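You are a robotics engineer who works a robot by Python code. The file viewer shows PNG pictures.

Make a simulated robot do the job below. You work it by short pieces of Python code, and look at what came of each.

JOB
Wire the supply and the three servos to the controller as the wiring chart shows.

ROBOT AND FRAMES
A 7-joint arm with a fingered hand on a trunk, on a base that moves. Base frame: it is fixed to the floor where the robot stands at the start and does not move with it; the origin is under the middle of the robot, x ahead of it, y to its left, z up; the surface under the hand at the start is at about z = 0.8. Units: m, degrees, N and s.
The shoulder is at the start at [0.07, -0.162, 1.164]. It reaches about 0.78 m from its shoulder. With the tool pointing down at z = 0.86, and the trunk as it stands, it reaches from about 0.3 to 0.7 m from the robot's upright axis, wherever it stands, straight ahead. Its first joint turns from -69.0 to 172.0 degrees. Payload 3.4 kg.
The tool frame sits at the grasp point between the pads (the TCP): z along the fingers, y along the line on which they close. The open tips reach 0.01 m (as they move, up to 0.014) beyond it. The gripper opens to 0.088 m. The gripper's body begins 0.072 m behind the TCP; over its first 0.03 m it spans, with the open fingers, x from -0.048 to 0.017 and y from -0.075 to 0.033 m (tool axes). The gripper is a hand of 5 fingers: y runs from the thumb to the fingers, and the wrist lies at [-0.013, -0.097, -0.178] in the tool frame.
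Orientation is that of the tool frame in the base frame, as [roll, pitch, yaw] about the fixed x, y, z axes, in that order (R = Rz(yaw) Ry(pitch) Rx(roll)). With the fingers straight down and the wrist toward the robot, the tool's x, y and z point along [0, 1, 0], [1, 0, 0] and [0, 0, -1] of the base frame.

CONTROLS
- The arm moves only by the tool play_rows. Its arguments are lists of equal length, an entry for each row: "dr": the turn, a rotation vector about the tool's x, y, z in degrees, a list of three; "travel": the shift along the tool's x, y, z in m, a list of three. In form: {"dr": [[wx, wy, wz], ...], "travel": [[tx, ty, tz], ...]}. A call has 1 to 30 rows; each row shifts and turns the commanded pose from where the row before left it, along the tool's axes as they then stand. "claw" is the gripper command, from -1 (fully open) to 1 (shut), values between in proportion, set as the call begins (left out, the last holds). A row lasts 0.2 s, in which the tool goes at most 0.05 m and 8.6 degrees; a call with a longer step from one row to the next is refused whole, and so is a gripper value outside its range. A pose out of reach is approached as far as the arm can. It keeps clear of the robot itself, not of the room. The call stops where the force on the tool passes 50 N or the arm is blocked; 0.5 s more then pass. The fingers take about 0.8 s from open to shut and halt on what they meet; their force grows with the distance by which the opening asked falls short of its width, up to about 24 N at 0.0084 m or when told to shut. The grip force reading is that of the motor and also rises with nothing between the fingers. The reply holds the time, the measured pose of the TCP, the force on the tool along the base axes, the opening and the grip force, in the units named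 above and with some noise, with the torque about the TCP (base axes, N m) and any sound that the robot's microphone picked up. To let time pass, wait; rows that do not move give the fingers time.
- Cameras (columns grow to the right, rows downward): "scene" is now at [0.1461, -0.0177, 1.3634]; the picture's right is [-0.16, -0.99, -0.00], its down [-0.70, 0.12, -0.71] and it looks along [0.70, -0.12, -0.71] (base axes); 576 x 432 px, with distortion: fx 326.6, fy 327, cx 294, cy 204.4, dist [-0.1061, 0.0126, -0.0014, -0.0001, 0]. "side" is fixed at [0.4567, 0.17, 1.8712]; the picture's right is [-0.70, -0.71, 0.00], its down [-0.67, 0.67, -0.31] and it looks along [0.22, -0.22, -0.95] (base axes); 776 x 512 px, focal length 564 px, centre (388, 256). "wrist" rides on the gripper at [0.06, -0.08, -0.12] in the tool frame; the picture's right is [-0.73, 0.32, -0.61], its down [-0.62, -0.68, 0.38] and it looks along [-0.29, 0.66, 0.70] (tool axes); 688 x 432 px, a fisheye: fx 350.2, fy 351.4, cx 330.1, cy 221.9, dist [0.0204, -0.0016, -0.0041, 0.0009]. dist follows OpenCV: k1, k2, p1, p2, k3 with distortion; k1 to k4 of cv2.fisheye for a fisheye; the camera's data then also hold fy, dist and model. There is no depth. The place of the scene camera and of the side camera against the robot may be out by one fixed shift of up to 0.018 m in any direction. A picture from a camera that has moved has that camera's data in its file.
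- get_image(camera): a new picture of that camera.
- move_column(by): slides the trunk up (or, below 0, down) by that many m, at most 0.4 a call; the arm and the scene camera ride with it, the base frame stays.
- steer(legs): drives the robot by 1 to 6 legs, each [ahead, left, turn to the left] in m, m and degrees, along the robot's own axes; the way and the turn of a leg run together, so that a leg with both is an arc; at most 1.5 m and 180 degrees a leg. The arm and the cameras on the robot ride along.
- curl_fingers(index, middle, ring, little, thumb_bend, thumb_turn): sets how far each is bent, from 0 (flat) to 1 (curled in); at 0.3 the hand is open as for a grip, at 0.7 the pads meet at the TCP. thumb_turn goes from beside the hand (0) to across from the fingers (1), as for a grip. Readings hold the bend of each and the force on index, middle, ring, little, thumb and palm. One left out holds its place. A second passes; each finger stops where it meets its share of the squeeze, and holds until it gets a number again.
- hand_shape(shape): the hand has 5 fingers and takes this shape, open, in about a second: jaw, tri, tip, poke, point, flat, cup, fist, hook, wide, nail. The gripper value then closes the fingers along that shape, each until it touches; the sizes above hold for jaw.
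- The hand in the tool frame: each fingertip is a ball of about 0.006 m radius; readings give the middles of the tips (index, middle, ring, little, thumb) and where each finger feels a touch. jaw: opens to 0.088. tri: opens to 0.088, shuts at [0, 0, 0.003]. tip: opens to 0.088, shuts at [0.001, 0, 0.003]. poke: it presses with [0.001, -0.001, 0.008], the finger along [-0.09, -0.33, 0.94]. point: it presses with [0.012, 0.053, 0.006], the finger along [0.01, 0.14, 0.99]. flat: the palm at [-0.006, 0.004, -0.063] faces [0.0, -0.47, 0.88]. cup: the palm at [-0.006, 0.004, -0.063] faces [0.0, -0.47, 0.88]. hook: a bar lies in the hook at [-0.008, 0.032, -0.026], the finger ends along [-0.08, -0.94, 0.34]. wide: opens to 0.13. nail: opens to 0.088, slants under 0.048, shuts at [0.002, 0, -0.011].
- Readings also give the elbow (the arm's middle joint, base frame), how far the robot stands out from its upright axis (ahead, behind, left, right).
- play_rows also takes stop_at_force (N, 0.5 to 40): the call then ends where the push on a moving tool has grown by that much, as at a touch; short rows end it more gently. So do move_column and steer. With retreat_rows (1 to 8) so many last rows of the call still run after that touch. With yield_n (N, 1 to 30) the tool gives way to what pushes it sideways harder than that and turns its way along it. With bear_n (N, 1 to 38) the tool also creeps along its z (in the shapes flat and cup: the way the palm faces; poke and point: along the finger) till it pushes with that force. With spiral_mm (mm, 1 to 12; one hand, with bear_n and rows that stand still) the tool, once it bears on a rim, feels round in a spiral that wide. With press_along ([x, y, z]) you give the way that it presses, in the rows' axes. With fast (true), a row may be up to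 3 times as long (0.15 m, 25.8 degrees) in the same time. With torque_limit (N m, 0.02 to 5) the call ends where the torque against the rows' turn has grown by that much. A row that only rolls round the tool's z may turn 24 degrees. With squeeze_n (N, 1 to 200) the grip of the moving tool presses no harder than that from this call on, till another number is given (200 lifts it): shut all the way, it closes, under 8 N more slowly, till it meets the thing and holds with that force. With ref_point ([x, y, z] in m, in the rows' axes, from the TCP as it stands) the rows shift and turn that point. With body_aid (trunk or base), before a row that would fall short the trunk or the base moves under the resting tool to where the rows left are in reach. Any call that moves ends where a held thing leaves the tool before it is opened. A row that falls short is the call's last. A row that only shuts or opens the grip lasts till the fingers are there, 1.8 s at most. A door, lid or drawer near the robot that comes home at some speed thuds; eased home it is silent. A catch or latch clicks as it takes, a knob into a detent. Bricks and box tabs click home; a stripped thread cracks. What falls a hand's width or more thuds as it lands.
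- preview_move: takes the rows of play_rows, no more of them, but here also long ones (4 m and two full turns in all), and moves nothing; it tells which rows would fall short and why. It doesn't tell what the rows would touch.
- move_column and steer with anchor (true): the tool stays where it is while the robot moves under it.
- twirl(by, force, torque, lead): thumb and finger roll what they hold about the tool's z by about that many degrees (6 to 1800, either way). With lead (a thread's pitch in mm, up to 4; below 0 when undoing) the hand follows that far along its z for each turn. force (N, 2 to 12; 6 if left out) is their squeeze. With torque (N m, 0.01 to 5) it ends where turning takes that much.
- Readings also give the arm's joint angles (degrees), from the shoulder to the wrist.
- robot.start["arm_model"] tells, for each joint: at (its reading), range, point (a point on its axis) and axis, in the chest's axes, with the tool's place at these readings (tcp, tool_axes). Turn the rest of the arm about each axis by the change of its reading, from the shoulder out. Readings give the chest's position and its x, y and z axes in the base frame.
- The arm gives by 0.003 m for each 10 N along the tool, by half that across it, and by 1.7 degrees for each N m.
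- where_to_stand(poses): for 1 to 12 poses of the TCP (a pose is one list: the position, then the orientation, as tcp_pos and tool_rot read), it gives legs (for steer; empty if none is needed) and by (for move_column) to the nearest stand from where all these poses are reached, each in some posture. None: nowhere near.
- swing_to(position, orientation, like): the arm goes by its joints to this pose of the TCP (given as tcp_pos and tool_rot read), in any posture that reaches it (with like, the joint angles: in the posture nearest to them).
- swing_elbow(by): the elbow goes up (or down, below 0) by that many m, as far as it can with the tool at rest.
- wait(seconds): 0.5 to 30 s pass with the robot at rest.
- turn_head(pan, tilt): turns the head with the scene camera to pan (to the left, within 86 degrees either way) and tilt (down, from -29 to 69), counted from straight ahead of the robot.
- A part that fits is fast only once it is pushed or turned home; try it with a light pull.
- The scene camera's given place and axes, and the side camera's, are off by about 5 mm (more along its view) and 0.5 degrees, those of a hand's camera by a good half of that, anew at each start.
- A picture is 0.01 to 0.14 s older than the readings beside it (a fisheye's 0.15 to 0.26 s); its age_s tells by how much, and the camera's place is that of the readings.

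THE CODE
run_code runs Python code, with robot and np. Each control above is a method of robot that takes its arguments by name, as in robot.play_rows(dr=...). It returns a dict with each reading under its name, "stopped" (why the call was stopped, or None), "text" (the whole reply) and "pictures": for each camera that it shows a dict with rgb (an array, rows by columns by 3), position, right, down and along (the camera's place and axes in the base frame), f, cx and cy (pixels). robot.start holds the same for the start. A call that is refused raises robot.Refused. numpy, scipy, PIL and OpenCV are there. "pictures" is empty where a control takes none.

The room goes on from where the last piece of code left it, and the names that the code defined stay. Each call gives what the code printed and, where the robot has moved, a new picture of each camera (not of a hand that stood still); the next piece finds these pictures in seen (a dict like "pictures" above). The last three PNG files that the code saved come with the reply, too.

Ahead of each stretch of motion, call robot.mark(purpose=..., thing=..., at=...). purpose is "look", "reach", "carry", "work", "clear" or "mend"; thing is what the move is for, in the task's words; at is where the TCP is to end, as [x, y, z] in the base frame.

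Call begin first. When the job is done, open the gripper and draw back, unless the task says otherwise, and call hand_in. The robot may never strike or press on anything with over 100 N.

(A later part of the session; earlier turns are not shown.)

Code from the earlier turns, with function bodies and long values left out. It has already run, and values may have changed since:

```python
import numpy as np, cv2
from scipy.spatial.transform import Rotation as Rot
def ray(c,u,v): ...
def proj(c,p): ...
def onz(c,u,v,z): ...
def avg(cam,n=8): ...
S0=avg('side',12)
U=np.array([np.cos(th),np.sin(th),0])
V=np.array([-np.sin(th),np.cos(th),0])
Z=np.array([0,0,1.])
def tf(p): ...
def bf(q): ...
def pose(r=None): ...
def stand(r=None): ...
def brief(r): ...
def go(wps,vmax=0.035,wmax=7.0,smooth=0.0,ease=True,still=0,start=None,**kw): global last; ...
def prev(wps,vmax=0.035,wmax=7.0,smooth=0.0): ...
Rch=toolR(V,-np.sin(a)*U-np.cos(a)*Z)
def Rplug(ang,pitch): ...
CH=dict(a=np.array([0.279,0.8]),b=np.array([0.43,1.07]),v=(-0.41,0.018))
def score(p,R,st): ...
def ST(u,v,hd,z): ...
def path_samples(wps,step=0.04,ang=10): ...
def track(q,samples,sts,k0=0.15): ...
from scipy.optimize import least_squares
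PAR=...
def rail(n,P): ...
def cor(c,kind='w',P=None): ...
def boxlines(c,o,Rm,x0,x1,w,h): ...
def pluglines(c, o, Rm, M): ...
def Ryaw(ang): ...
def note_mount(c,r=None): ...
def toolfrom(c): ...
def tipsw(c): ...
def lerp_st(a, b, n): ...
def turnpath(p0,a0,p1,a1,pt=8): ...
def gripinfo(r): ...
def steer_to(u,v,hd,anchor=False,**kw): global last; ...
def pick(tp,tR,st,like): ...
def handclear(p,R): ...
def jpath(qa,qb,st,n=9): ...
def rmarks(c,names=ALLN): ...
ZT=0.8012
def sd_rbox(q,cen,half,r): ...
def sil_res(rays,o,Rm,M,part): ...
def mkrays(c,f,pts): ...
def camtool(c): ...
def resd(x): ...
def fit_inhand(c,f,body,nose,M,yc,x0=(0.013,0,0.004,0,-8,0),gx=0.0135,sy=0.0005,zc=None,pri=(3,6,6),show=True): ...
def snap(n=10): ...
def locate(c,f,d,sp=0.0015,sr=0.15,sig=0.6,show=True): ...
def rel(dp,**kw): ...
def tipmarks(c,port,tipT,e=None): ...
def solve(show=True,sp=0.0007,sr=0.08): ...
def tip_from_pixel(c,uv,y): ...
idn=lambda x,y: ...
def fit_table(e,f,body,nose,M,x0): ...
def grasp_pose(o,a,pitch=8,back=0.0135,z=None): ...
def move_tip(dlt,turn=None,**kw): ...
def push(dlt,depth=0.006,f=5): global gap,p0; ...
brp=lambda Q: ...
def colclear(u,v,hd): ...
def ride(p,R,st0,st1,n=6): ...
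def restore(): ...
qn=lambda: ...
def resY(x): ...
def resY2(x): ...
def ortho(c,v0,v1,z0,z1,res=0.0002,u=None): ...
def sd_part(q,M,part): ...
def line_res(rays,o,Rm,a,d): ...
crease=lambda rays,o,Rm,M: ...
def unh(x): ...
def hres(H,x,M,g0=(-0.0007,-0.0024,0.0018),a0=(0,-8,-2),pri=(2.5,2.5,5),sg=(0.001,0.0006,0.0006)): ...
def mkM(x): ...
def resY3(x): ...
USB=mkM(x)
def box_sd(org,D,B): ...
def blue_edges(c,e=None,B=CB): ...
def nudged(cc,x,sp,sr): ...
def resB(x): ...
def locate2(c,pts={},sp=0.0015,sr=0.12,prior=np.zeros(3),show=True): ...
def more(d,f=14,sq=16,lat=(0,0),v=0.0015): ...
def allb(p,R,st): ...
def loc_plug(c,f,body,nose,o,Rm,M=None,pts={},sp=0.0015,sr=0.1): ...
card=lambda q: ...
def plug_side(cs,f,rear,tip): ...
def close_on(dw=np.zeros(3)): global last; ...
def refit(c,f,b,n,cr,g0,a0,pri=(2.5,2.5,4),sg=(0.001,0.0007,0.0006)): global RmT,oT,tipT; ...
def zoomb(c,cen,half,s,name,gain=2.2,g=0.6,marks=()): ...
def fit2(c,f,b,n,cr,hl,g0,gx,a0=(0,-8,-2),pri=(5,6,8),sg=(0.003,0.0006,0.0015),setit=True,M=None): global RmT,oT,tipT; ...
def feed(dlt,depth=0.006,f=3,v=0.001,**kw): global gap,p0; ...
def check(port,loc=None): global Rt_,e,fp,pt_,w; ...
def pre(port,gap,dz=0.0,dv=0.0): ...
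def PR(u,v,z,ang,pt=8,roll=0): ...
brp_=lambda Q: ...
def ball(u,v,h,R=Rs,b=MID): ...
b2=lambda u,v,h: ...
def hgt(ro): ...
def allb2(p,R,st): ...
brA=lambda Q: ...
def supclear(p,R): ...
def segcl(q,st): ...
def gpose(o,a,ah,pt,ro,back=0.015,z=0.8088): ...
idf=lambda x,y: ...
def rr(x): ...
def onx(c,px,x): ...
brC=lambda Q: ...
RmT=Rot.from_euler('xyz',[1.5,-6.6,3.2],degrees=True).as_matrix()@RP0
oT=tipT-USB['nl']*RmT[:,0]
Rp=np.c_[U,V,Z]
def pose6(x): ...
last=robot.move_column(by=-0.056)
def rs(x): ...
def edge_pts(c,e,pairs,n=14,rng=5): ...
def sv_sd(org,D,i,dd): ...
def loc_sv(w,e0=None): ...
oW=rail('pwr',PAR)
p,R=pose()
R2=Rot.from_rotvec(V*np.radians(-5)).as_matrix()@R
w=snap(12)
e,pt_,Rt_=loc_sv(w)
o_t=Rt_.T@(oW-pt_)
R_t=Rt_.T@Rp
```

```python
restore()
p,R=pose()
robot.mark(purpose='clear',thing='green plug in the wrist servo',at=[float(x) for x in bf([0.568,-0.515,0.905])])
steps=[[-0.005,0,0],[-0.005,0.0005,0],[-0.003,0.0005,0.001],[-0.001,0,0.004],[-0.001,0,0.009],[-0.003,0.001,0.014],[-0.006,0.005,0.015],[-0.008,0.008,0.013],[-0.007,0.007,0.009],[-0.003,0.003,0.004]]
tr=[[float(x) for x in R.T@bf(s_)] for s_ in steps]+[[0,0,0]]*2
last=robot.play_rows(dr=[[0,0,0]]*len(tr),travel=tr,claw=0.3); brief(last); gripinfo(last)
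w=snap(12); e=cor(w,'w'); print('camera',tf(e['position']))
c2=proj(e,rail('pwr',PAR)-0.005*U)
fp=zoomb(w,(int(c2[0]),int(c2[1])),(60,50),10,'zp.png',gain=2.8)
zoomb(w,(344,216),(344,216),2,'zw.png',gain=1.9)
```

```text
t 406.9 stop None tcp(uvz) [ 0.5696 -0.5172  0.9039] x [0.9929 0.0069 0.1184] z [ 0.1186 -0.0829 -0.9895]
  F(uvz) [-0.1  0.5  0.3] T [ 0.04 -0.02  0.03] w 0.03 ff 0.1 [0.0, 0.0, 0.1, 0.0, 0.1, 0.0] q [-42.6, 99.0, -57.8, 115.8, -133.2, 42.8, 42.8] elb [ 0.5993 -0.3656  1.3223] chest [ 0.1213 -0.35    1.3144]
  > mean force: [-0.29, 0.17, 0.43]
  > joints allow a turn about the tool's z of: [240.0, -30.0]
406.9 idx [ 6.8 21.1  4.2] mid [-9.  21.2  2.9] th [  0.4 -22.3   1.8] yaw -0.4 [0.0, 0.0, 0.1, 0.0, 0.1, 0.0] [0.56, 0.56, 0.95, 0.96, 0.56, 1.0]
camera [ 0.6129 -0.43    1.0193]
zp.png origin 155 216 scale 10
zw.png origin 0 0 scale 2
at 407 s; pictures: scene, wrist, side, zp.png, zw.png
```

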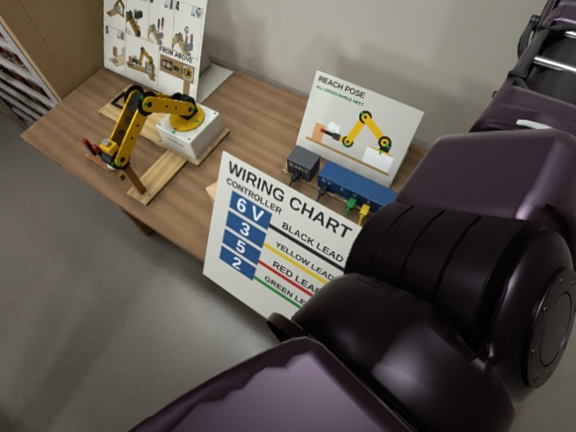

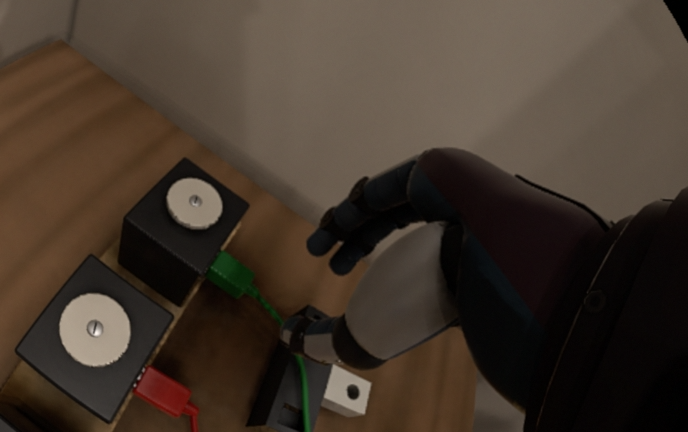

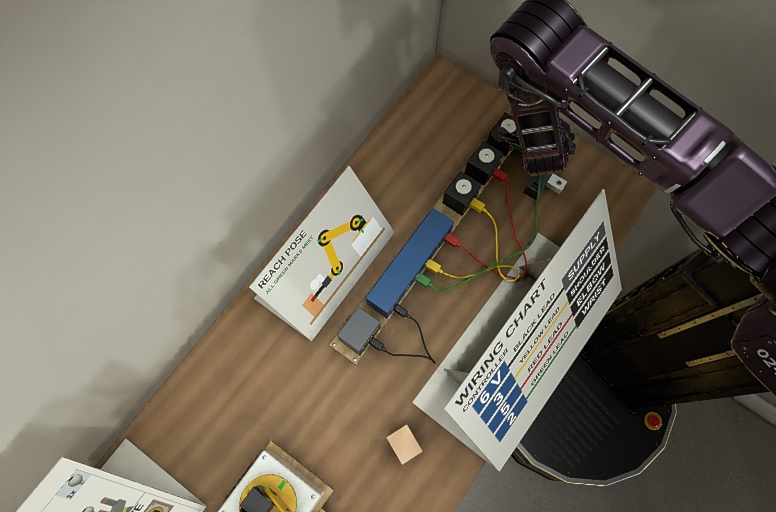

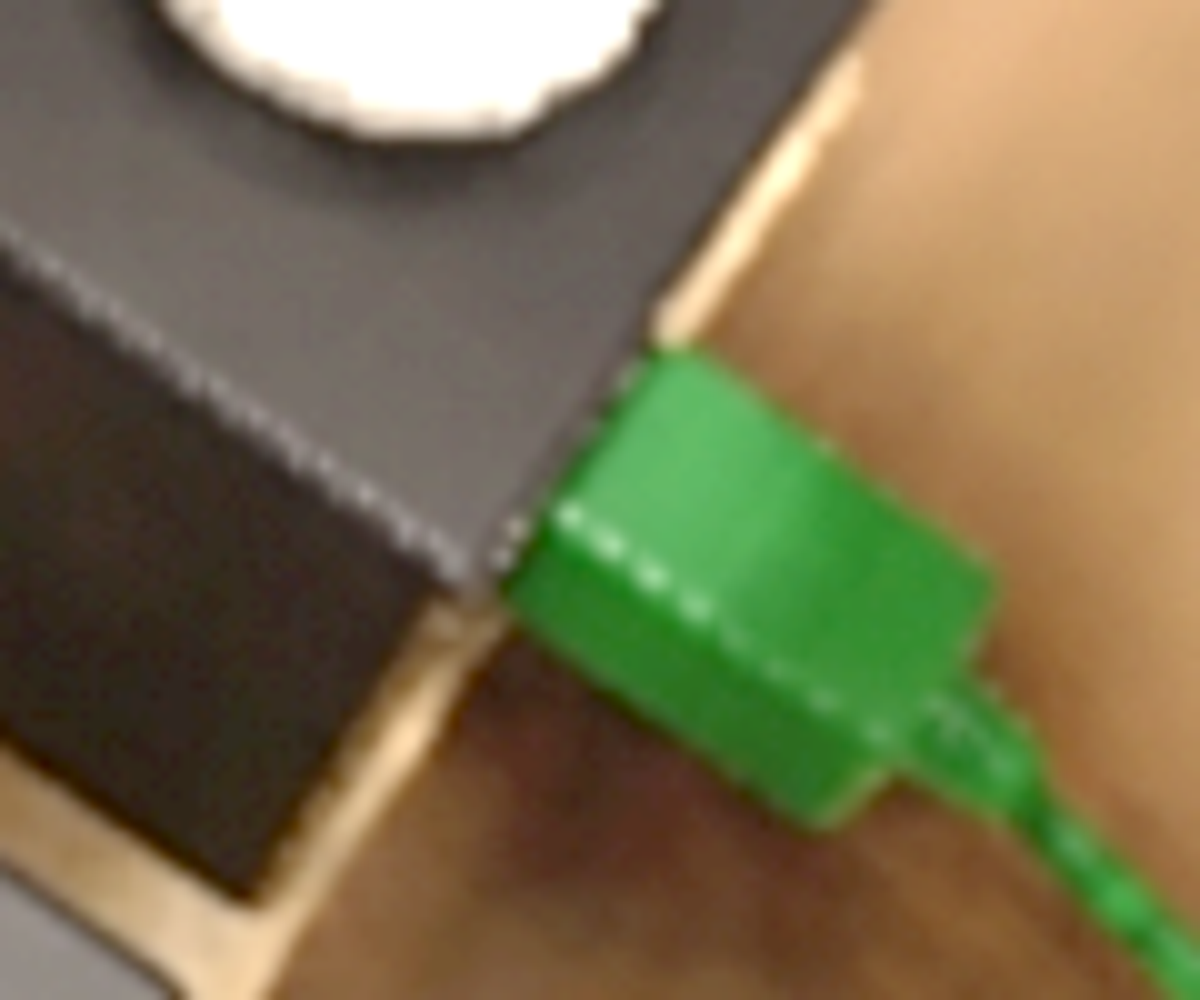

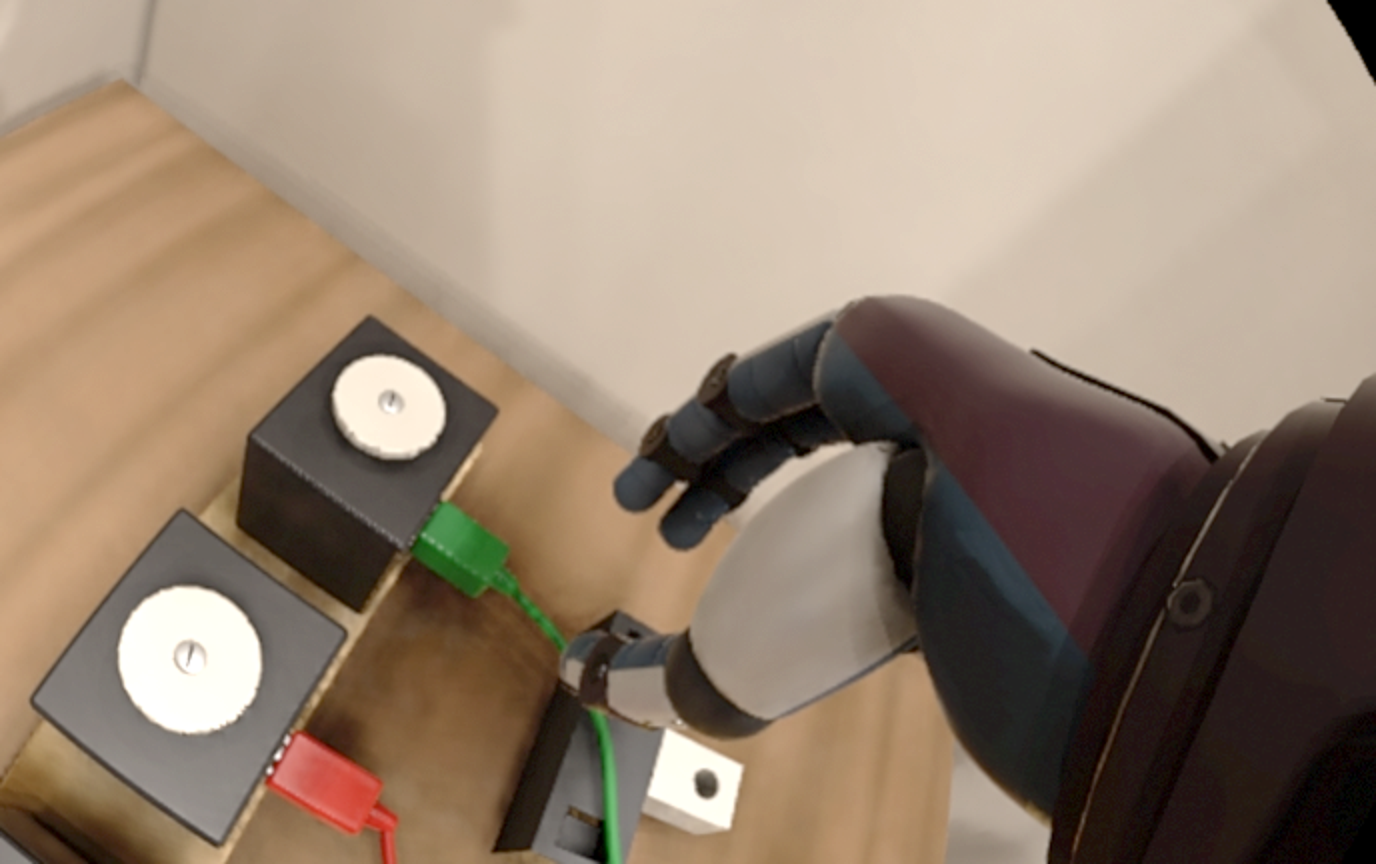

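```python
restore()
w=snap(24)
e,pt_,Rt_=loc_sv(w)
c2=proj(e,rail('pel',PAR)-0.008*U)
fr=zoomb(w,(int(c2[0]),int(c2[1])),(44,36),14,'zp.png',gain=2.4)
fr=zoomb(w,(int(c2[0]),int(c2[1])),(44,36),14,'zq.png',gain=2.4,marks=pluglines(e,rail('pel',PAR),Rp,USB))
c3=proj(e,rail('pwr',PAR)-0.008*U)
fg=zoomb(w,(int(c3[0]),int(c3[1])),(44,36),14,'zw.png',gain=2.4,marks=pluglines(e,rail('pwr',PAR),Rp,USB))
```

```text
rms 0.62 tcp by camera [ 0.5716 -0.52    0.9006] cam-reading [ 0.002  -0.0028 -0.0033]
zp.png origin 105 354 scale 14
zq.png origin 105 354 scale 14
zw.png origin 176 235 scale 14
at 407 s; pictures: zp.png, zq.png, zw.png
```

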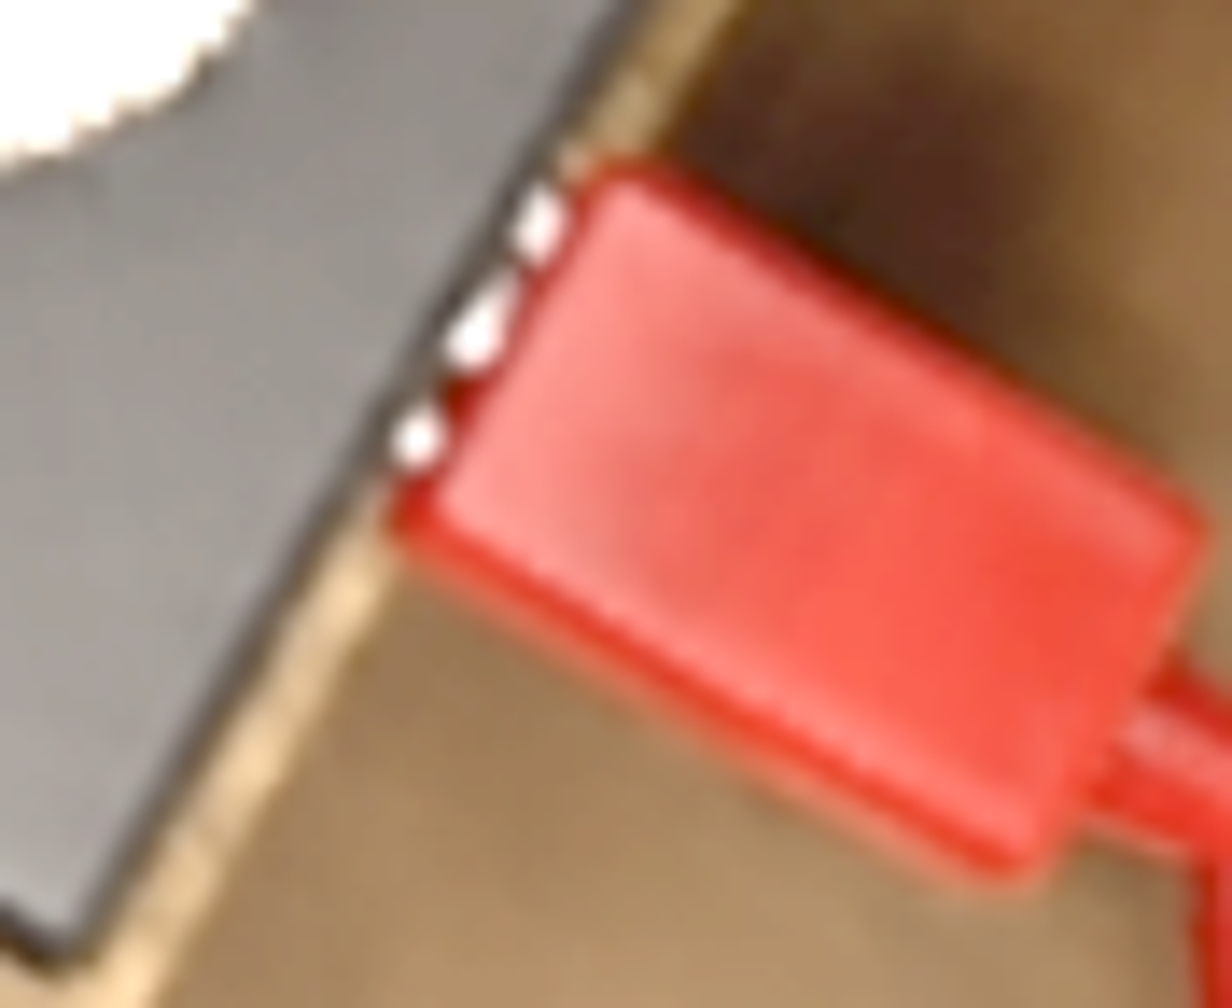

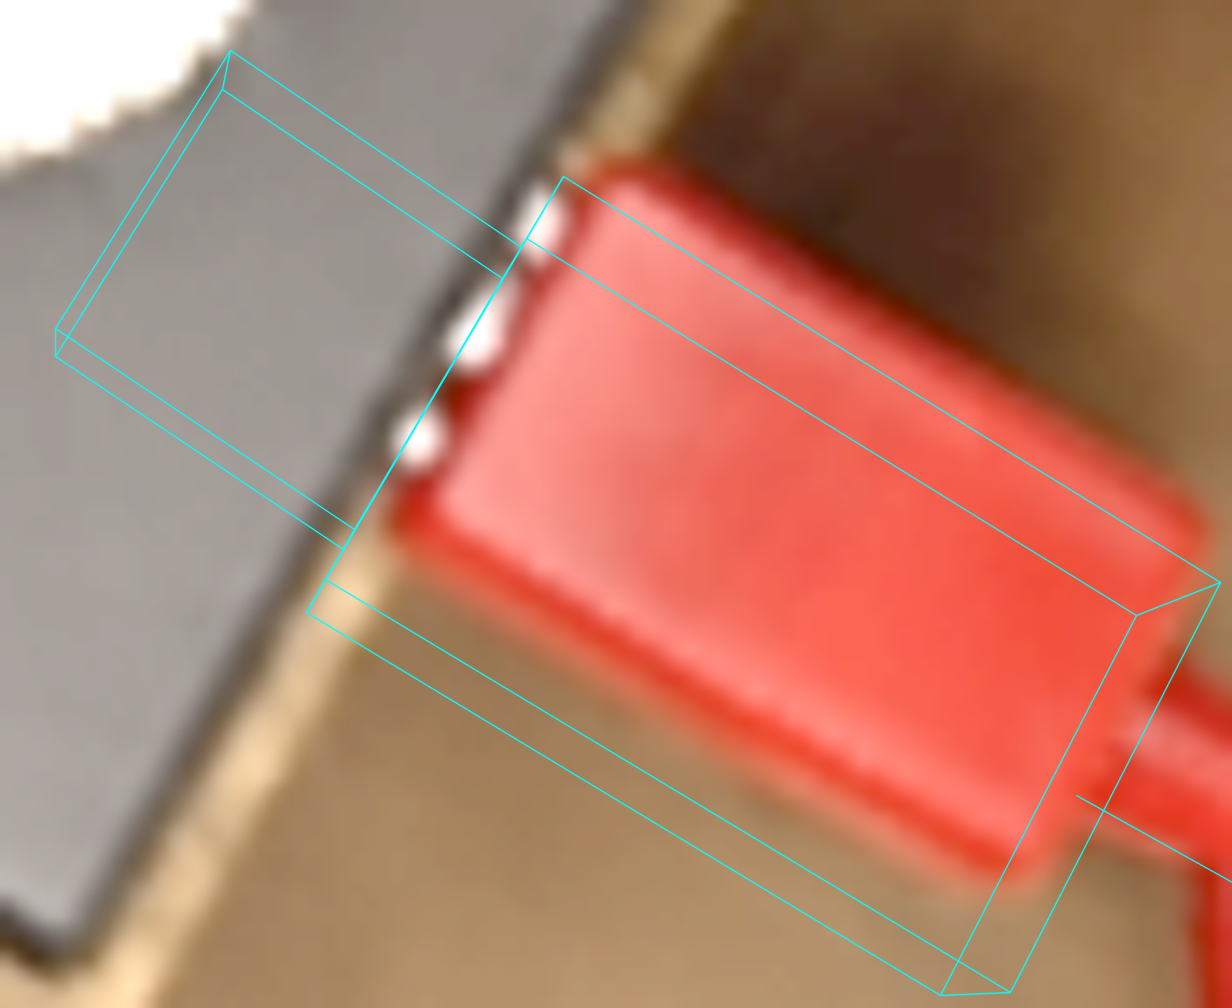

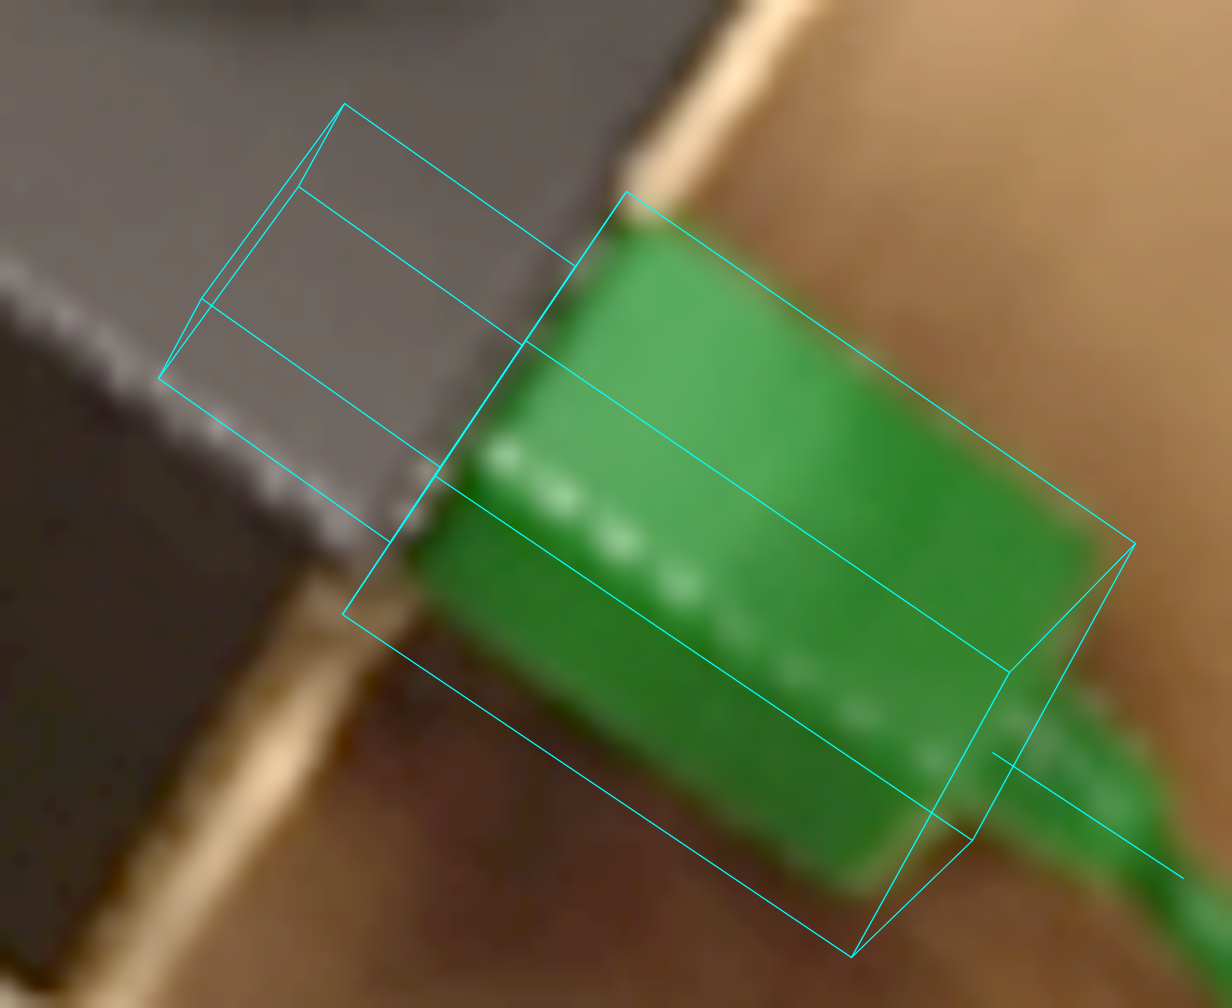

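```python
restore()
cs=cor(avg('side',10),'s')
fs=zoomb(cs,(510,320),(130,160),3.5 if False else 3,'zs.png',gain=1.3)
fs2=zoomb(cs,(500,260),(80,70),7,'zq.png',gain=1.4)
s0=dict(S0); s0=cor(s0,'s') if 'rgb' in s0 else s0
f0=zoomb(s0,(470,290),(150,160),3,'zp.png',gain=1.3)
```

```text
zs.png origin 380 160 scale 3
zq.png origin 420 190 scale 7
zp.png origin 320 130 scale 3
at 407 s; pictures: zs.png, zq.png, zp.png
```

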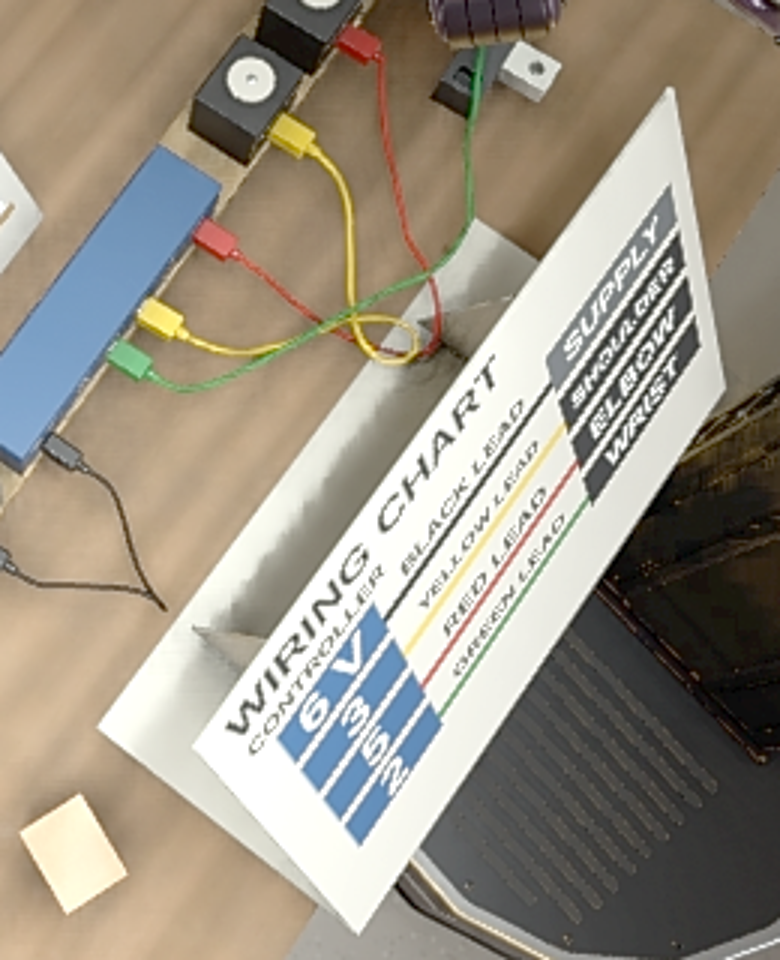

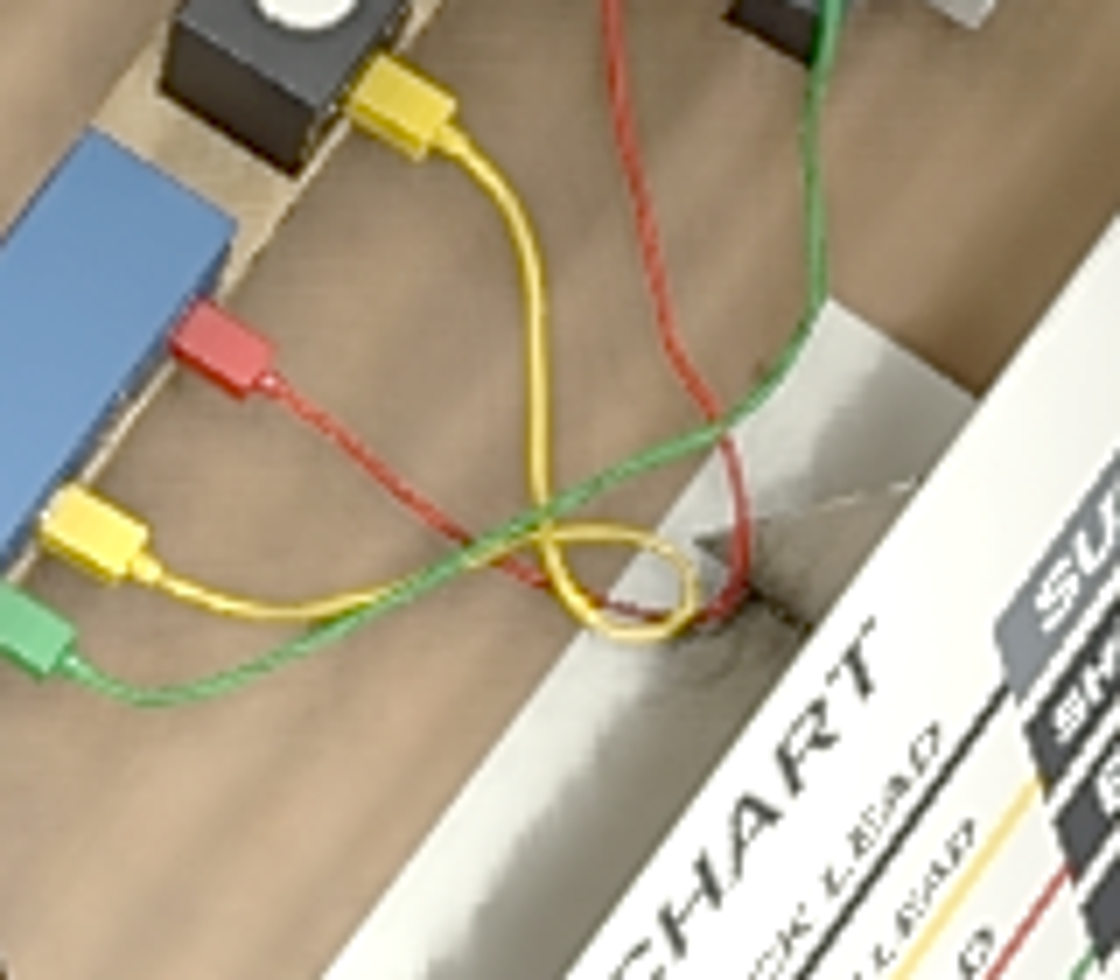

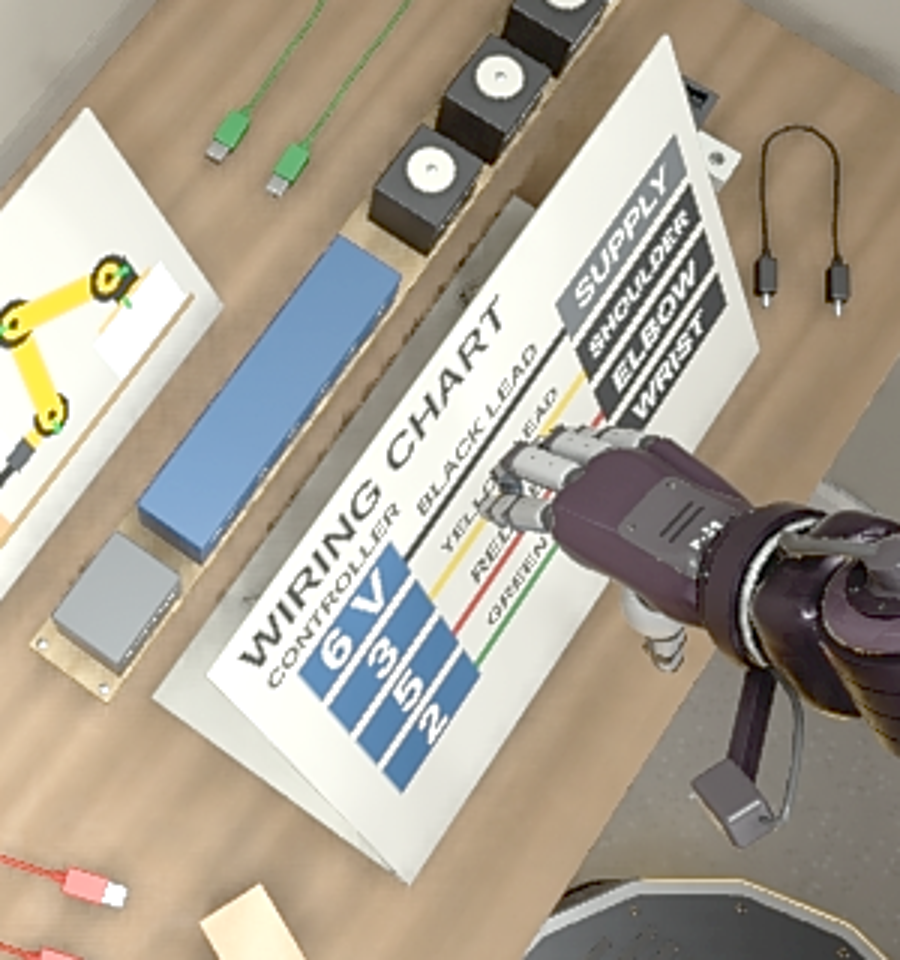

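```python
restore()
ZTOP=1.066
now={'TL':(195,745,ZTOP),'TR':(671,87,ZTOP),'BR':(725,388,ZT),'BL':(358,936,ZT),'FL':(98,728,0.803),'FR':(477,218,0.803)}
org={'TL':(207,675,ZTOP),'TR':(667,35,ZTOP),'BR':(760,350,ZT),'BL':(409,885,ZT),'FL':(153,697,0.803),'FR':(515,195,0.803)}
C0={};C1={}
for k in now:
    C1[k]=tf(onz(cs,*fs(*now[k][:2]),now[k][2])); C0[k]=tf(onz(s0,*f0(*org[k][:2]),org[k][2])); print(k,C1[k].round(4),C0[k].round(4),(C0[k]-C1[k]).round(4))
print('gusset R tip',tf(onz(cs,*fs2(697,540),0.804)),'L tip',tf(onz(cs,*fs(193,627),0.804)),'black apex',tf(onz(cs,*fs(165,608),0.805)),tf(onz(cs,*fs(165,608),0.85)))
print(tf(Rch[:,0]),tf(Rch[:,1]),tf(Rch[:,2]))
gc=(C1['TL']+C1['TR'])/2; gc=gc+0.018*np.array([-0.49,0,-0.87]); print('grip',gc)
Rf=Rch@np.diag([-1,-1,1.0])
def allb3(p,R,st):
    Q,cl,mg,EL=score(p,R,st)
    if len(Q)==0: return None
    m=(Q[:,2]<10)
    if not m.any(): return None
    i=np.argmax(np.where(m,mg,-99)); return Q[i].round(0),round(mg[i]),tf(EL[i]).round(2)
for nm,Rg in (('thumb front',Rch),('thumb back',Rf)):
  for hd,u0,v0 in ((86,0.1186,-0.35),(86,0.1186,-0.2),(86,0.0,-0.35),(86,-0.05,-0.3),(60,0.0,-0.3),(60,-0.05,-0.2),(40,-0.05,-0.25),(20,-0.05,-0.15)):
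    for zc in (1.315,1.43):
        st=ST(u0,v0,hd,zc)
        print(nm,hd,u0,v0,zc,allb3(bf(gc),Rg,st),allb3(bf(gc+[0.09,-0.015,0]),Rg,st))
```

```text
TL [0.448  0.0065 1.066 ] [ 0.5528 -0.0076  1.066 ] [ 0.1048 -0.0141  0.    ]
TR [ 0.4323 -0.4101  1.066 ] [ 0.5521 -0.4251  1.066 ] [ 0.1198 -0.0149  0.    ]
BR [ 0.279  -0.4066  0.8012] [ 0.3997 -0.4276  0.8012] [ 0.1207 -0.021   0.    ]
BL [0.2941 0.0149 0.8012] [ 0.4    -0.0069  0.8012] [ 0.1059 -0.0218  0.    ]
FL [0.4867 0.0073 0.803 ] [ 0.5916 -0.007   0.803 ] [ 0.105  -0.0143  0.    ]
FR [ 0.4708 -0.412   0.803 ] [ 0.5922 -0.4256  0.803 ] [ 0.1214 -0.0136  0.    ]
gusset R tip [ 0.4644 -0.3272  0.804 ] L tip [ 0.4737 -0.0767  0.804 ] black apex [ 0.4944 -0.0761  0.805 ] [ 0.4943 -0.0693  0.85  ]
[-0.  1.  0.] [ 0.9063  0.     -0.4226] [-0.4226  0.     -0.9063]
grip [ 0.4313 -0.2018  1.0503]
thumb front 86 0.1186 -0.35 1.315 None (array([-23., 139., -44., 142.,  38., -23., 162.]), 2, array([ 0.53, -0.27,  1.51]))
thumb front 86 0.1186 -0.35 1.43 (array([  74.,   83., -130.,  142.,   34.,  -72.,  152.]), 2, array([ 0.6 , -0.34,  1.4 ])) (array([-39., 110., -27., 130.,  34., -42., 154.]), 14, array([ 0.6 , -0.31,  1.49]))
thumb front 86 0.1186 -0.2 1.315 None None
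thumb front 86 0.1186 -0.2 1.43 None (array([ -52.,  115.,  -55.,  132.,  -29.,  -42., -152.]), 12, array([ 0.59, -0.14,  1.49]))
thumb front 86 0.0 -0.35 1.315 (array([-21., 137., -43., 135.,  57., -21., 142.]), 9, array([ 0.41, -0.28,  1.51])) (array([ 16., 118., -59., 116.,  85., -43.,  91.]), 28, array([ 0.44, -0.41,  1.44]))
thumb front 86 0.0 -0.35 1.43 (array([-42., 114., -24., 124.,  40., -35., 150.]), 20, array([ 0.47, -0.3 ,  1.5 ])) (array([-22., 106., -40., 106.,  66., -29., 111.]), 38, array([ 0.48, -0.35,  1.49]))
thumb front 86 -0.05 -0.3 1.315 (array([  0., 129., -61., 127.,  74., -24., 108.]), 17, array([ 0.37, -0.32,  1.49])) (array([ 41., 116., -79., 105.,  89., -49.,  72.]), 31, array([ 0.39, -0.41,  1.4 ]))
thumb front 86 -0.05 -0.3 1.43 (array([-29., 112., -45., 117.,  37., -23., 145.]), 27, array([ 0.42, -0.28,  1.51])) (array([ 42., 102., -94.,  95.,  78., -35.,  81.]), 45, array([ 0.42, -0.37,  1.46]))
thumb front 60 0.0 -0.3 1.315 (array([-39., 132.,   4., 131.,  73., -43., 121.]), 13, array([ 0.44, -0.38,  1.46])) (array([-40., 119.,   8., 112.,  85., -50.,  92.]), 26, array([ 0.45, -0.43,  1.42]))
thumb front 60 0.0 -0.3 1.43 (array([  88.,   68., -129.,  120.,   53.,  -61.,  117.]), 18, array([ 0.47, -0.42,  1.41])) (array([  83.,   72., -118.,  103.,   64.,  -56.,   93.]), 25, array([ 0.46, -0.44,  1.4 ]))
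thumb front 60 -0.05 -0.2 1.315 (array([-21., 129., -27., 127.,  75., -29., 100.]), 17, array([ 0.37, -0.34,  1.48])) (array([-16., 112., -20., 104.,  92., -45.,  68.]), 35, array([ 0.38, -0.39,  1.41]))
thumb front 60 -0.05 -0.2 1.43 (array([  5.,  88., -43., 116.,  54., -58.,  92.]), 23, array([ 0.37, -0.43,  1.4 ])) (array([  79.,   84., -115.,   95.,   71.,  -49.,   71.]), 32, array([ 0.39, -0.4 ,  1.41]))
thumb front 40 -0.05 -0.25 1.315 (array([ 110.,   51., -130.,  114.,   79.,  -63.,   94.]), 17, array([ 0.38, -0.45,  1.37])) (array([ 105.,   50., -126.,   91.,   88.,  -61.,   72.]), 20, array([ 0.39, -0.44,  1.36]))
thumb front 40 -0.05 -0.25 1.43 (array([  85.,   50., -120.,  104.,   63.,  -59.,   97.]), 22, array([ 0.39, -0.43,  1.4 ])) (array([  83.,   47., -116.,   81.,   76.,  -54.,   73.]), 27, array([ 0.39, -0.42,  1.39]))
thumb front 20 -0.05 -0.15 1.315 (array([ 105.,   40., -124.,  107.,   82.,  -61.,   79.]), 20, array([ 0.32, -0.43,  1.37])) (array([ 102.,   35., -123.,   81.,   94.,  -58.,   56.]), 23, array([ 0.34, -0.4 ,  1.35]))
thumb front 20 -0.05 -0.15 1.43 (array([  84.,   39., -118.,   98.,   66.,  -57.,   81.]), 24, array([ 0.33, -0.42,  1.39])) (array([  83.,   31., -117.,   71.,   83.,  -52.,   56.]), 29, array([ 0.34, -0.38,  1.38]))
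thumb back 86 0.1186 -0.35 1.315 (array([-32., 117., -28., 114.,  -2.,  60.,  28.]), 21, array([ 0.59, -0.3 ,  1.41])) (array([-37., 116., -30.,  93.,  -0.,  79.,  21.]), 2, array([ 0.59, -0.3 ,  1.4 ]))
thumb back 86 0.1186 -0.35 1.43 (array([  57.,   82., -112.,   97.,  -27.,   61.,   42.]), 20, array([ 0.6 , -0.34,  1.38])) (array([  74.,   79., -135.,   76.,  -17.,   78.,   28.]), 3, array([ 0.6 , -0.32,  1.39]))
thumb back 86 0.1186 -0.2 1.315 (array([-23., 120., -67., 120.,  -1.,  59.,  -3.]), 22, array([ 0.58, -0.18,  1.43])) (array([-30., 117., -65.,  97.,   1.,  78.,  -8.]), 3, array([ 0.59, -0.17,  1.41]))
thumb back 86 0.1186 -0.2 1.43 (array([-31.,  96., -51., 103., -14.,  56.,  10.]), 25, array([ 0.6 , -0.22,  1.43])) (array([-59.,  96., -26.,  81., -10.,  75.,   3.]), 6, array([ 0.6 , -0.21,  1.42]))
thumb back 86 0.0 -0.35 1.315 None None
thumb back 86 0.0 -0.35 1.43 None None
thumb back 86 -0.05 -0.3 1.315 None None
thumb back 86 -0.05 -0.3 1.43 None None
thumb back 60 0.0 -0.3 1.315 None None
thumb back 60 0.0 -0.3 1.43 None None
thumb back 60 -0.05 -0.2 1.315 None None
thumb back 60 -0.05 -0.2 1.43 None None
thumb back 40 -0.05 -0.25 1.315 None None
thumb back 40 -0.05 -0.25 1.43 None None
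thumb back 20 -0.05 -0.15 1.315 None None
thumb back 20 -0.05 -0.15 1.43 None None
at 407 s; pictures: none, as the robot has not moved
```

```python
restore()
CH['a']=np.array([0.286,0.8]); CH['b']=np.array([0.440,1.068])
def Rback(tilt,yaw=0):
    z=np.array([-np.sin(np.radians(tilt)),0,-np.cos(np.radians(tilt))]); x=np.array([0,-1.0,0]); y=np.cross(z,x)
    return Rot.from_rotvec(Z*np.radians(yaw)).as_matrix()@np.c_[bf(x),bf(y),bf(z)]
p,R=pose(); st=stand()
for tilt in (10,15,20):
    Rg=Rback(tilt,-2.2); pg=bf([0.4295,-0.202,1.049]); pe=pg+bf([0.087,-0.012,0]); Re=Rback(tilt,0)
    W1=(bf([0.567,-0.41,0.95]),Rplug(-3,7))
    wps=[W1,(bf([0.56,-0.33,1.05]),Rplug(-40,4)),(bf([0.52,-0.24,1.125]),Rback(tilt*0.6,14)),(pg-0.062*Rg[:,2],Rg),(pg,Rg),(pe,Re),(pe-0.07*Re[:,2],Re)]
    sm=path_samples([(p,R)]+wps,0.03,8); trk=track(qn(),sm,st)
    print('tilt',tilt)
    for k in range(0,len(sm),2): print('  ',tf(sm[k][0]).round(3),trk[k][0].round(0),round(trk[k][1],3),round(trk[k][2]),trk[k][3].round(2),handclear(*sm[k]))
    prev(wps)
```

```text
tilt 10
   [ 0.57  -0.517  0.904] [ -42.   99.  -58.  115. -133.   43.   42.] 0.096 24 [ 0.6  -0.37  1.32] (0.094, 0.036)
   [ 0.568 -0.464  0.927] [ -38.  105.  -55.  122. -125.   44.   40.] 0.102 22 [ 0.6  -0.35  1.35] (0.087, 0.059)
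   [ 0.567 -0.41   0.95 ] [ -34.  111.  -50.  127. -116.   47.   38.] 0.113 17 [ 0.6  -0.33  1.38] (0.073, 0.079)
   [ 0.564 -0.378  0.99 ] [-29. 120. -49. 126. -87.  42.  26.] 0.158 18 [ 0.58 -0.31  1.43] (0.061, 0.115)
   [ 0.561 -0.346  1.03 ] [-20. 125. -50. 123. -62.  49.  17.] 0.205 21 [ 0.57 -0.31  1.46] (0.061, 0.153)
   [ 0.552 -0.312  1.065] [-13. 128. -48. 120. -45.  58.  17.] 0.242 19 [ 0.56 -0.33  1.48] (0.052, 0.189)
   [ 0.536 -0.276  1.095] [ -9. 129. -46. 117. -31.  65.  22.] 0.268 16 [ 0.55 -0.34  1.49] (0.062, 0.221)
   [ 0.52  -0.24   1.125] [ -6. 130. -44. 115. -19.  69.  30.] 0.262 12 [ 0.54 -0.34  1.5 ] (0.084, 0.253)
   [ 0.467 -0.215  1.115] [ -7. 129. -42. 123. -12.  58.  38.] 0.256 18 [ 0.55 -0.34  1.49] (0.042, 0.262)
   [ 0.437 -0.202  1.09 ] [-10. 125. -39. 128. -11.  48.  43.] 0.218 16 [ 0.56 -0.34  1.47] (0.015, 0.254)
   [ 0.43  -0.202  1.049] [-19. 119. -34. 126. -15.  42.  44.] 0.181 18 [ 0.58 -0.33  1.43] (0.008, 0.226)
   [ 0.488 -0.21   1.049] [-16. 117. -38. 114. -15.  54.  38.] 0.223 27 [ 0.58 -0.33  1.43] (0.014, 0.194)
   [ 0.521 -0.214  1.072] [-13. 120. -41. 108. -13.  63.  35.] 0.243 18 [ 0.58 -0.34  1.44] (0.054, 0.202)
   [ 0.529 -0.214  1.118] [ -8. 126. -44. 108. -10.  70.  35.] 0.235 11 [ 0.56 -0.34  1.48] (0.087, 0.243)
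24 every row is in reach
fingertips at the last pose, as now bent (base frame): [[0.536, -0.133, 1.117], [0.533, -0.118, 1.117], [0.566, -0.099, 1.161], [0.566, -0.09, 1.167], [0.577, -0.119, 1.111]]
tilt 15
   [ 0.57  -0.517  0.904] [ -42.   99.  -58.  115. -133.   43.   42.] 0.096 24 [ 0.6  -0.37  1.32] (0.094, 0.036)
   [ 0.568 -0.464  0.927] [ -38.  105.  -55.  122. -125.   44.   40.] 0.102 22 [ 0.6  -0.35  1.35] (0.087, 0.059)
   [ 0.567 -0.41   0.95 ] [ -34.  111.  -50.  127. -116.   47.   38.] 0.113 17 [ 0.6  -0.33  1.38] (0.073, 0.079)
   [ 0.564 -0.378  0.99 ] [-29. 120. -49. 126. -87.  42.  26.] 0.158 18 [ 0.58 -0.31  1.43] (0.061, 0.115)
   [ 0.561 -0.346  1.03 ] [-20. 125. -50. 123. -62.  49.  17.] 0.205 21 [ 0.57 -0.31  1.46] (0.061, 0.153)
   [ 0.552 -0.312  1.065] [-13. 127. -48. 119. -45.  59.  17.] 0.243 20 [ 0.56 -0.33  1.48] (0.052, 0.189)
   [ 0.536 -0.276  1.095] [-10. 128. -45. 115. -31.  67.  21.] 0.263 14 [ 0.55 -0.33  1.48] (0.063, 0.22)
   [ 0.52  -0.24   1.125] [ -8. 129. -43. 113. -18.  72.  29.] 0.253 9 [ 0.55 -0.34  1.49] (0.084, 0.252)
   [ 0.47  -0.215  1.114] [ -8. 127. -42. 120. -10.  63.  36.] 0.257 18 [ 0.56 -0.34  1.48] (0.044, 0.258)
   [ 0.44  -0.202  1.089] [-11. 122. -39. 123.  -9.  54.  40.] 0.219 21 [ 0.57 -0.34  1.46] (0.016, 0.249)
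   [ 0.43  -0.202  1.049] [-19. 116. -34. 123. -13.  48.  41.] 0.182 21 [ 0.58 -0.33  1.42] (0.009, 0.224)
   [ 0.488 -0.21   1.049] [-18. 115. -37. 110. -13.  60.  36.] 0.227 21 [ 0.59 -0.34  1.42] (0.017, 0.192)
   [ 0.523 -0.214  1.072] [-16. 117. -39. 103. -11.  69.  33.] 0.228 12 [ 0.58 -0.34  1.43] (0.059, 0.2)
   [ 0.535 -0.214  1.117] [-11. 123. -42. 103.  -8.  76.  33.] 0.216 5 [ 0.57 -0.34  1.46] (0.091, 0.239)
24 every row is in reach
fingertips at the last pose, as now bent (base frame): [[0.541, -0.131, 1.117], [0.539, -0.117, 1.118], [0.575, -0.097, 1.158], [0.576, -0.088, 1.164], [0.582, -0.118, 1.108]]
tilt 20
   [ 0.57  -0.517  0.904] [ -42.   99.  -58.  115. -133.   43.   42.] 0.096 24 [ 0.6  -0.37  1.32] (0.094, 0.036)
   [ 0.568 -0.464  0.927] [ -38.  105.  -55.  122. -125.   44.   40.] 0.102 22 [ 0.6  -0.35  1.35] (0.087, 0.059)
   [ 0.567 -0.41   0.95 ] [ -34.  111.  -50.  127. -116.   47.   38.] 0.113 17 [ 0.6  -0.33  1.38] (0.073, 0.079)
   [ 0.564 -0.378  0.99 ] [-29. 120. -49. 126. -87.  42.  26.] 0.158 18 [ 0.58 -0.31  1.43] (0.061, 0.115)
   [ 0.561 -0.346  1.03 ] [-20. 125. -50. 123. -62.  49.  17.] 0.205 21 [ 0.57 -0.31  1.46] (0.061, 0.153)
   [ 0.552 -0.312  1.065] [-14. 127. -48. 119. -44.  60.  16.] 0.243 20 [ 0.56 -0.33  1.47] (0.053, 0.188)
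   [ 0.536 -0.276  1.095] [-11. 127. -44. 114. -30.  69.  21.] 0.258 12 [ 0.56 -0.33  1.48] (0.065, 0.22)
   [ 0.52  -0.24   1.125] [-10. 128. -42. 110. -16.  75.  28.] 0.245 6 [ 0.55 -0.33  1.48] (0.084, 0.252)
   [ 0.474 -0.215  1.113] [-10. 124. -41. 116.  -8.  68.  34.] 0.258 13 [ 0.56 -0.34  1.47] (0.045, 0.254)
   [ 0.444 -0.203  1.088] [-13. 119. -39. 119.  -6.  60.  37.] 0.219 21 [ 0.58 -0.34  1.44] (0.017, 0.245)
   [ 0.43  -0.202  1.049] [-20. 113. -34. 119. -11.  54.  39.] 0.183 25 [ 0.59 -0.33  1.41] (0.01, 0.223)
   [ 0.488 -0.21   1.049] [-20. 112. -35. 106. -11.  66.  35.] 0.23 15 [ 0.59 -0.34  1.4 ] (0.021, 0.19)
   [ 0.524 -0.214  1.071] [-19. 114. -37.  99. -10.  75.  32.] 0.214 6 [ 0.59 -0.34  1.41] (0.064, 0.196)
   [ 0.54  -0.214  1.115] [-16. 121. -40.  97.  -5.  81.  30.] 0.198 -99 [ 0.57 -0.33  1.45] (0.096, 0.235)
24 every row is in reach
fingertips at the last pose, as now bent (base frame): [[0.548, -0.131, 1.117], [0.546, -0.116, 1.118], [0.585, -0.096, 1.155], [0.586, -0.086, 1.16], [0.587, -0.117, 1.105]]
at 407 s; pictures: scene, wrist, side
```

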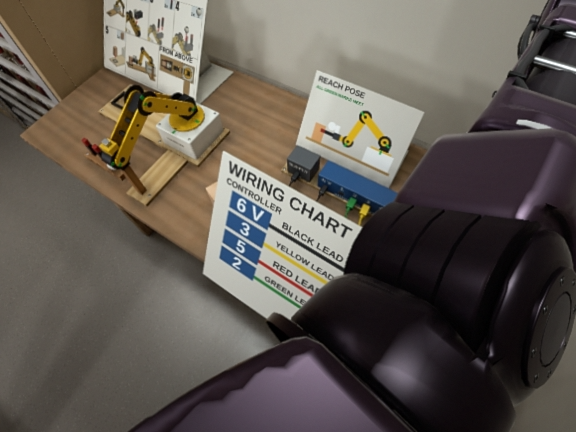

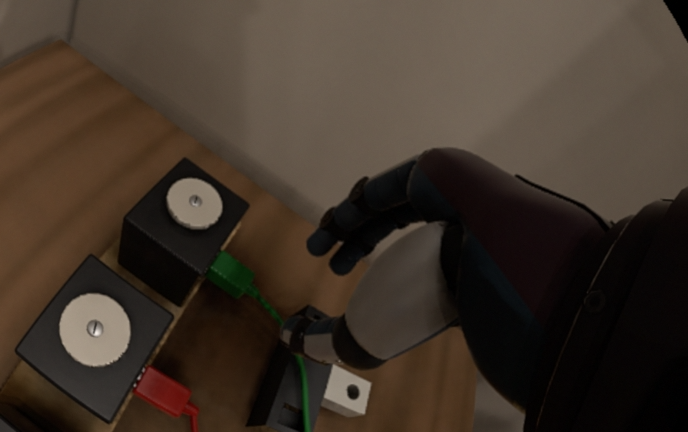

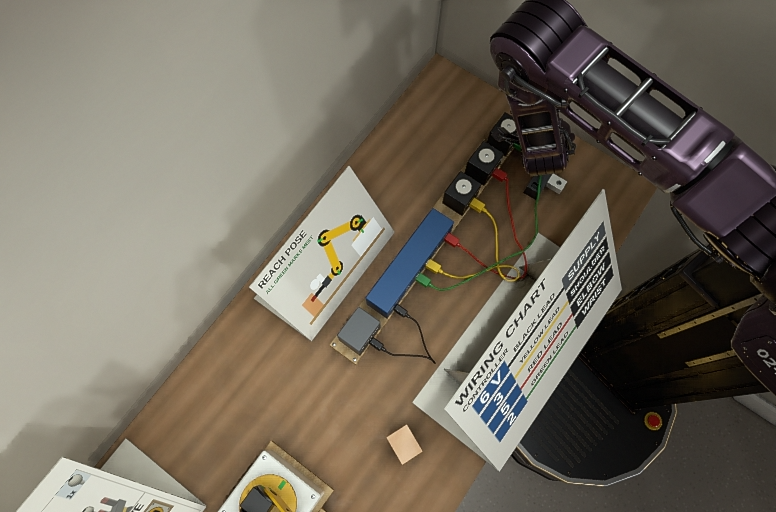

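```python
restore()
tilt=17; Rg=Rback(tilt,-2.2); pg=bf([0.4295,-0.202,1.049])
robot.mark(purpose='reach',thing='wiring chart, to slide it back to its place',at=[float(x) for x in pg])
go([(bf([0.567,-0.405,0.94]),Rplug(-1,6.5))],vmax=0.03,still=2,claw=-0.2)
w=snap(24); e=cor(w,'w'); print('camera',tf(e['position']))
c2=proj(e,rail('psh',PAR)-0.008*U)
fr=zoomb(w,(int(c2[0]),int(c2[1])),(40,33),15,'zp.png',gain=2.2)
zoomb(w,(230,300),(150,130),4,'zw.png',gain=2.0)
```

```text
t 408.6 stop None tcp(uvz) [ 0.5649 -0.403   0.9399] x [ 0.993  -0.0191  0.1167] z [ 0.1166 -0.0057 -0.9932]
  F(uvz) [-0.7  0.  -0.5] T [-0.02 -0.01  0.  ] w 0.0524 ff 0.0 [0.0, 0.0, 0.1, 0.0, 0.1, 0.0] q [-38.3, 109.2, -45.3, 125.8, -117.2, 48.6, 38.0] elb [ 0.5976 -0.3287  1.3713] chest [ 0.1197 -0.3496  1.3174]
  > mean force: [-0.01, 0.29, -0.36]
  > joints allow a turn about the tool's z of: [270.0, -50.0]
camera [ 0.6113 -0.3274  1.0638]
zp.png origin 128 306 scale 15
zw.png origin 80 170 scale 4
at 409 s; pictures: scene, wrist, side, zp.png, zw.png
```

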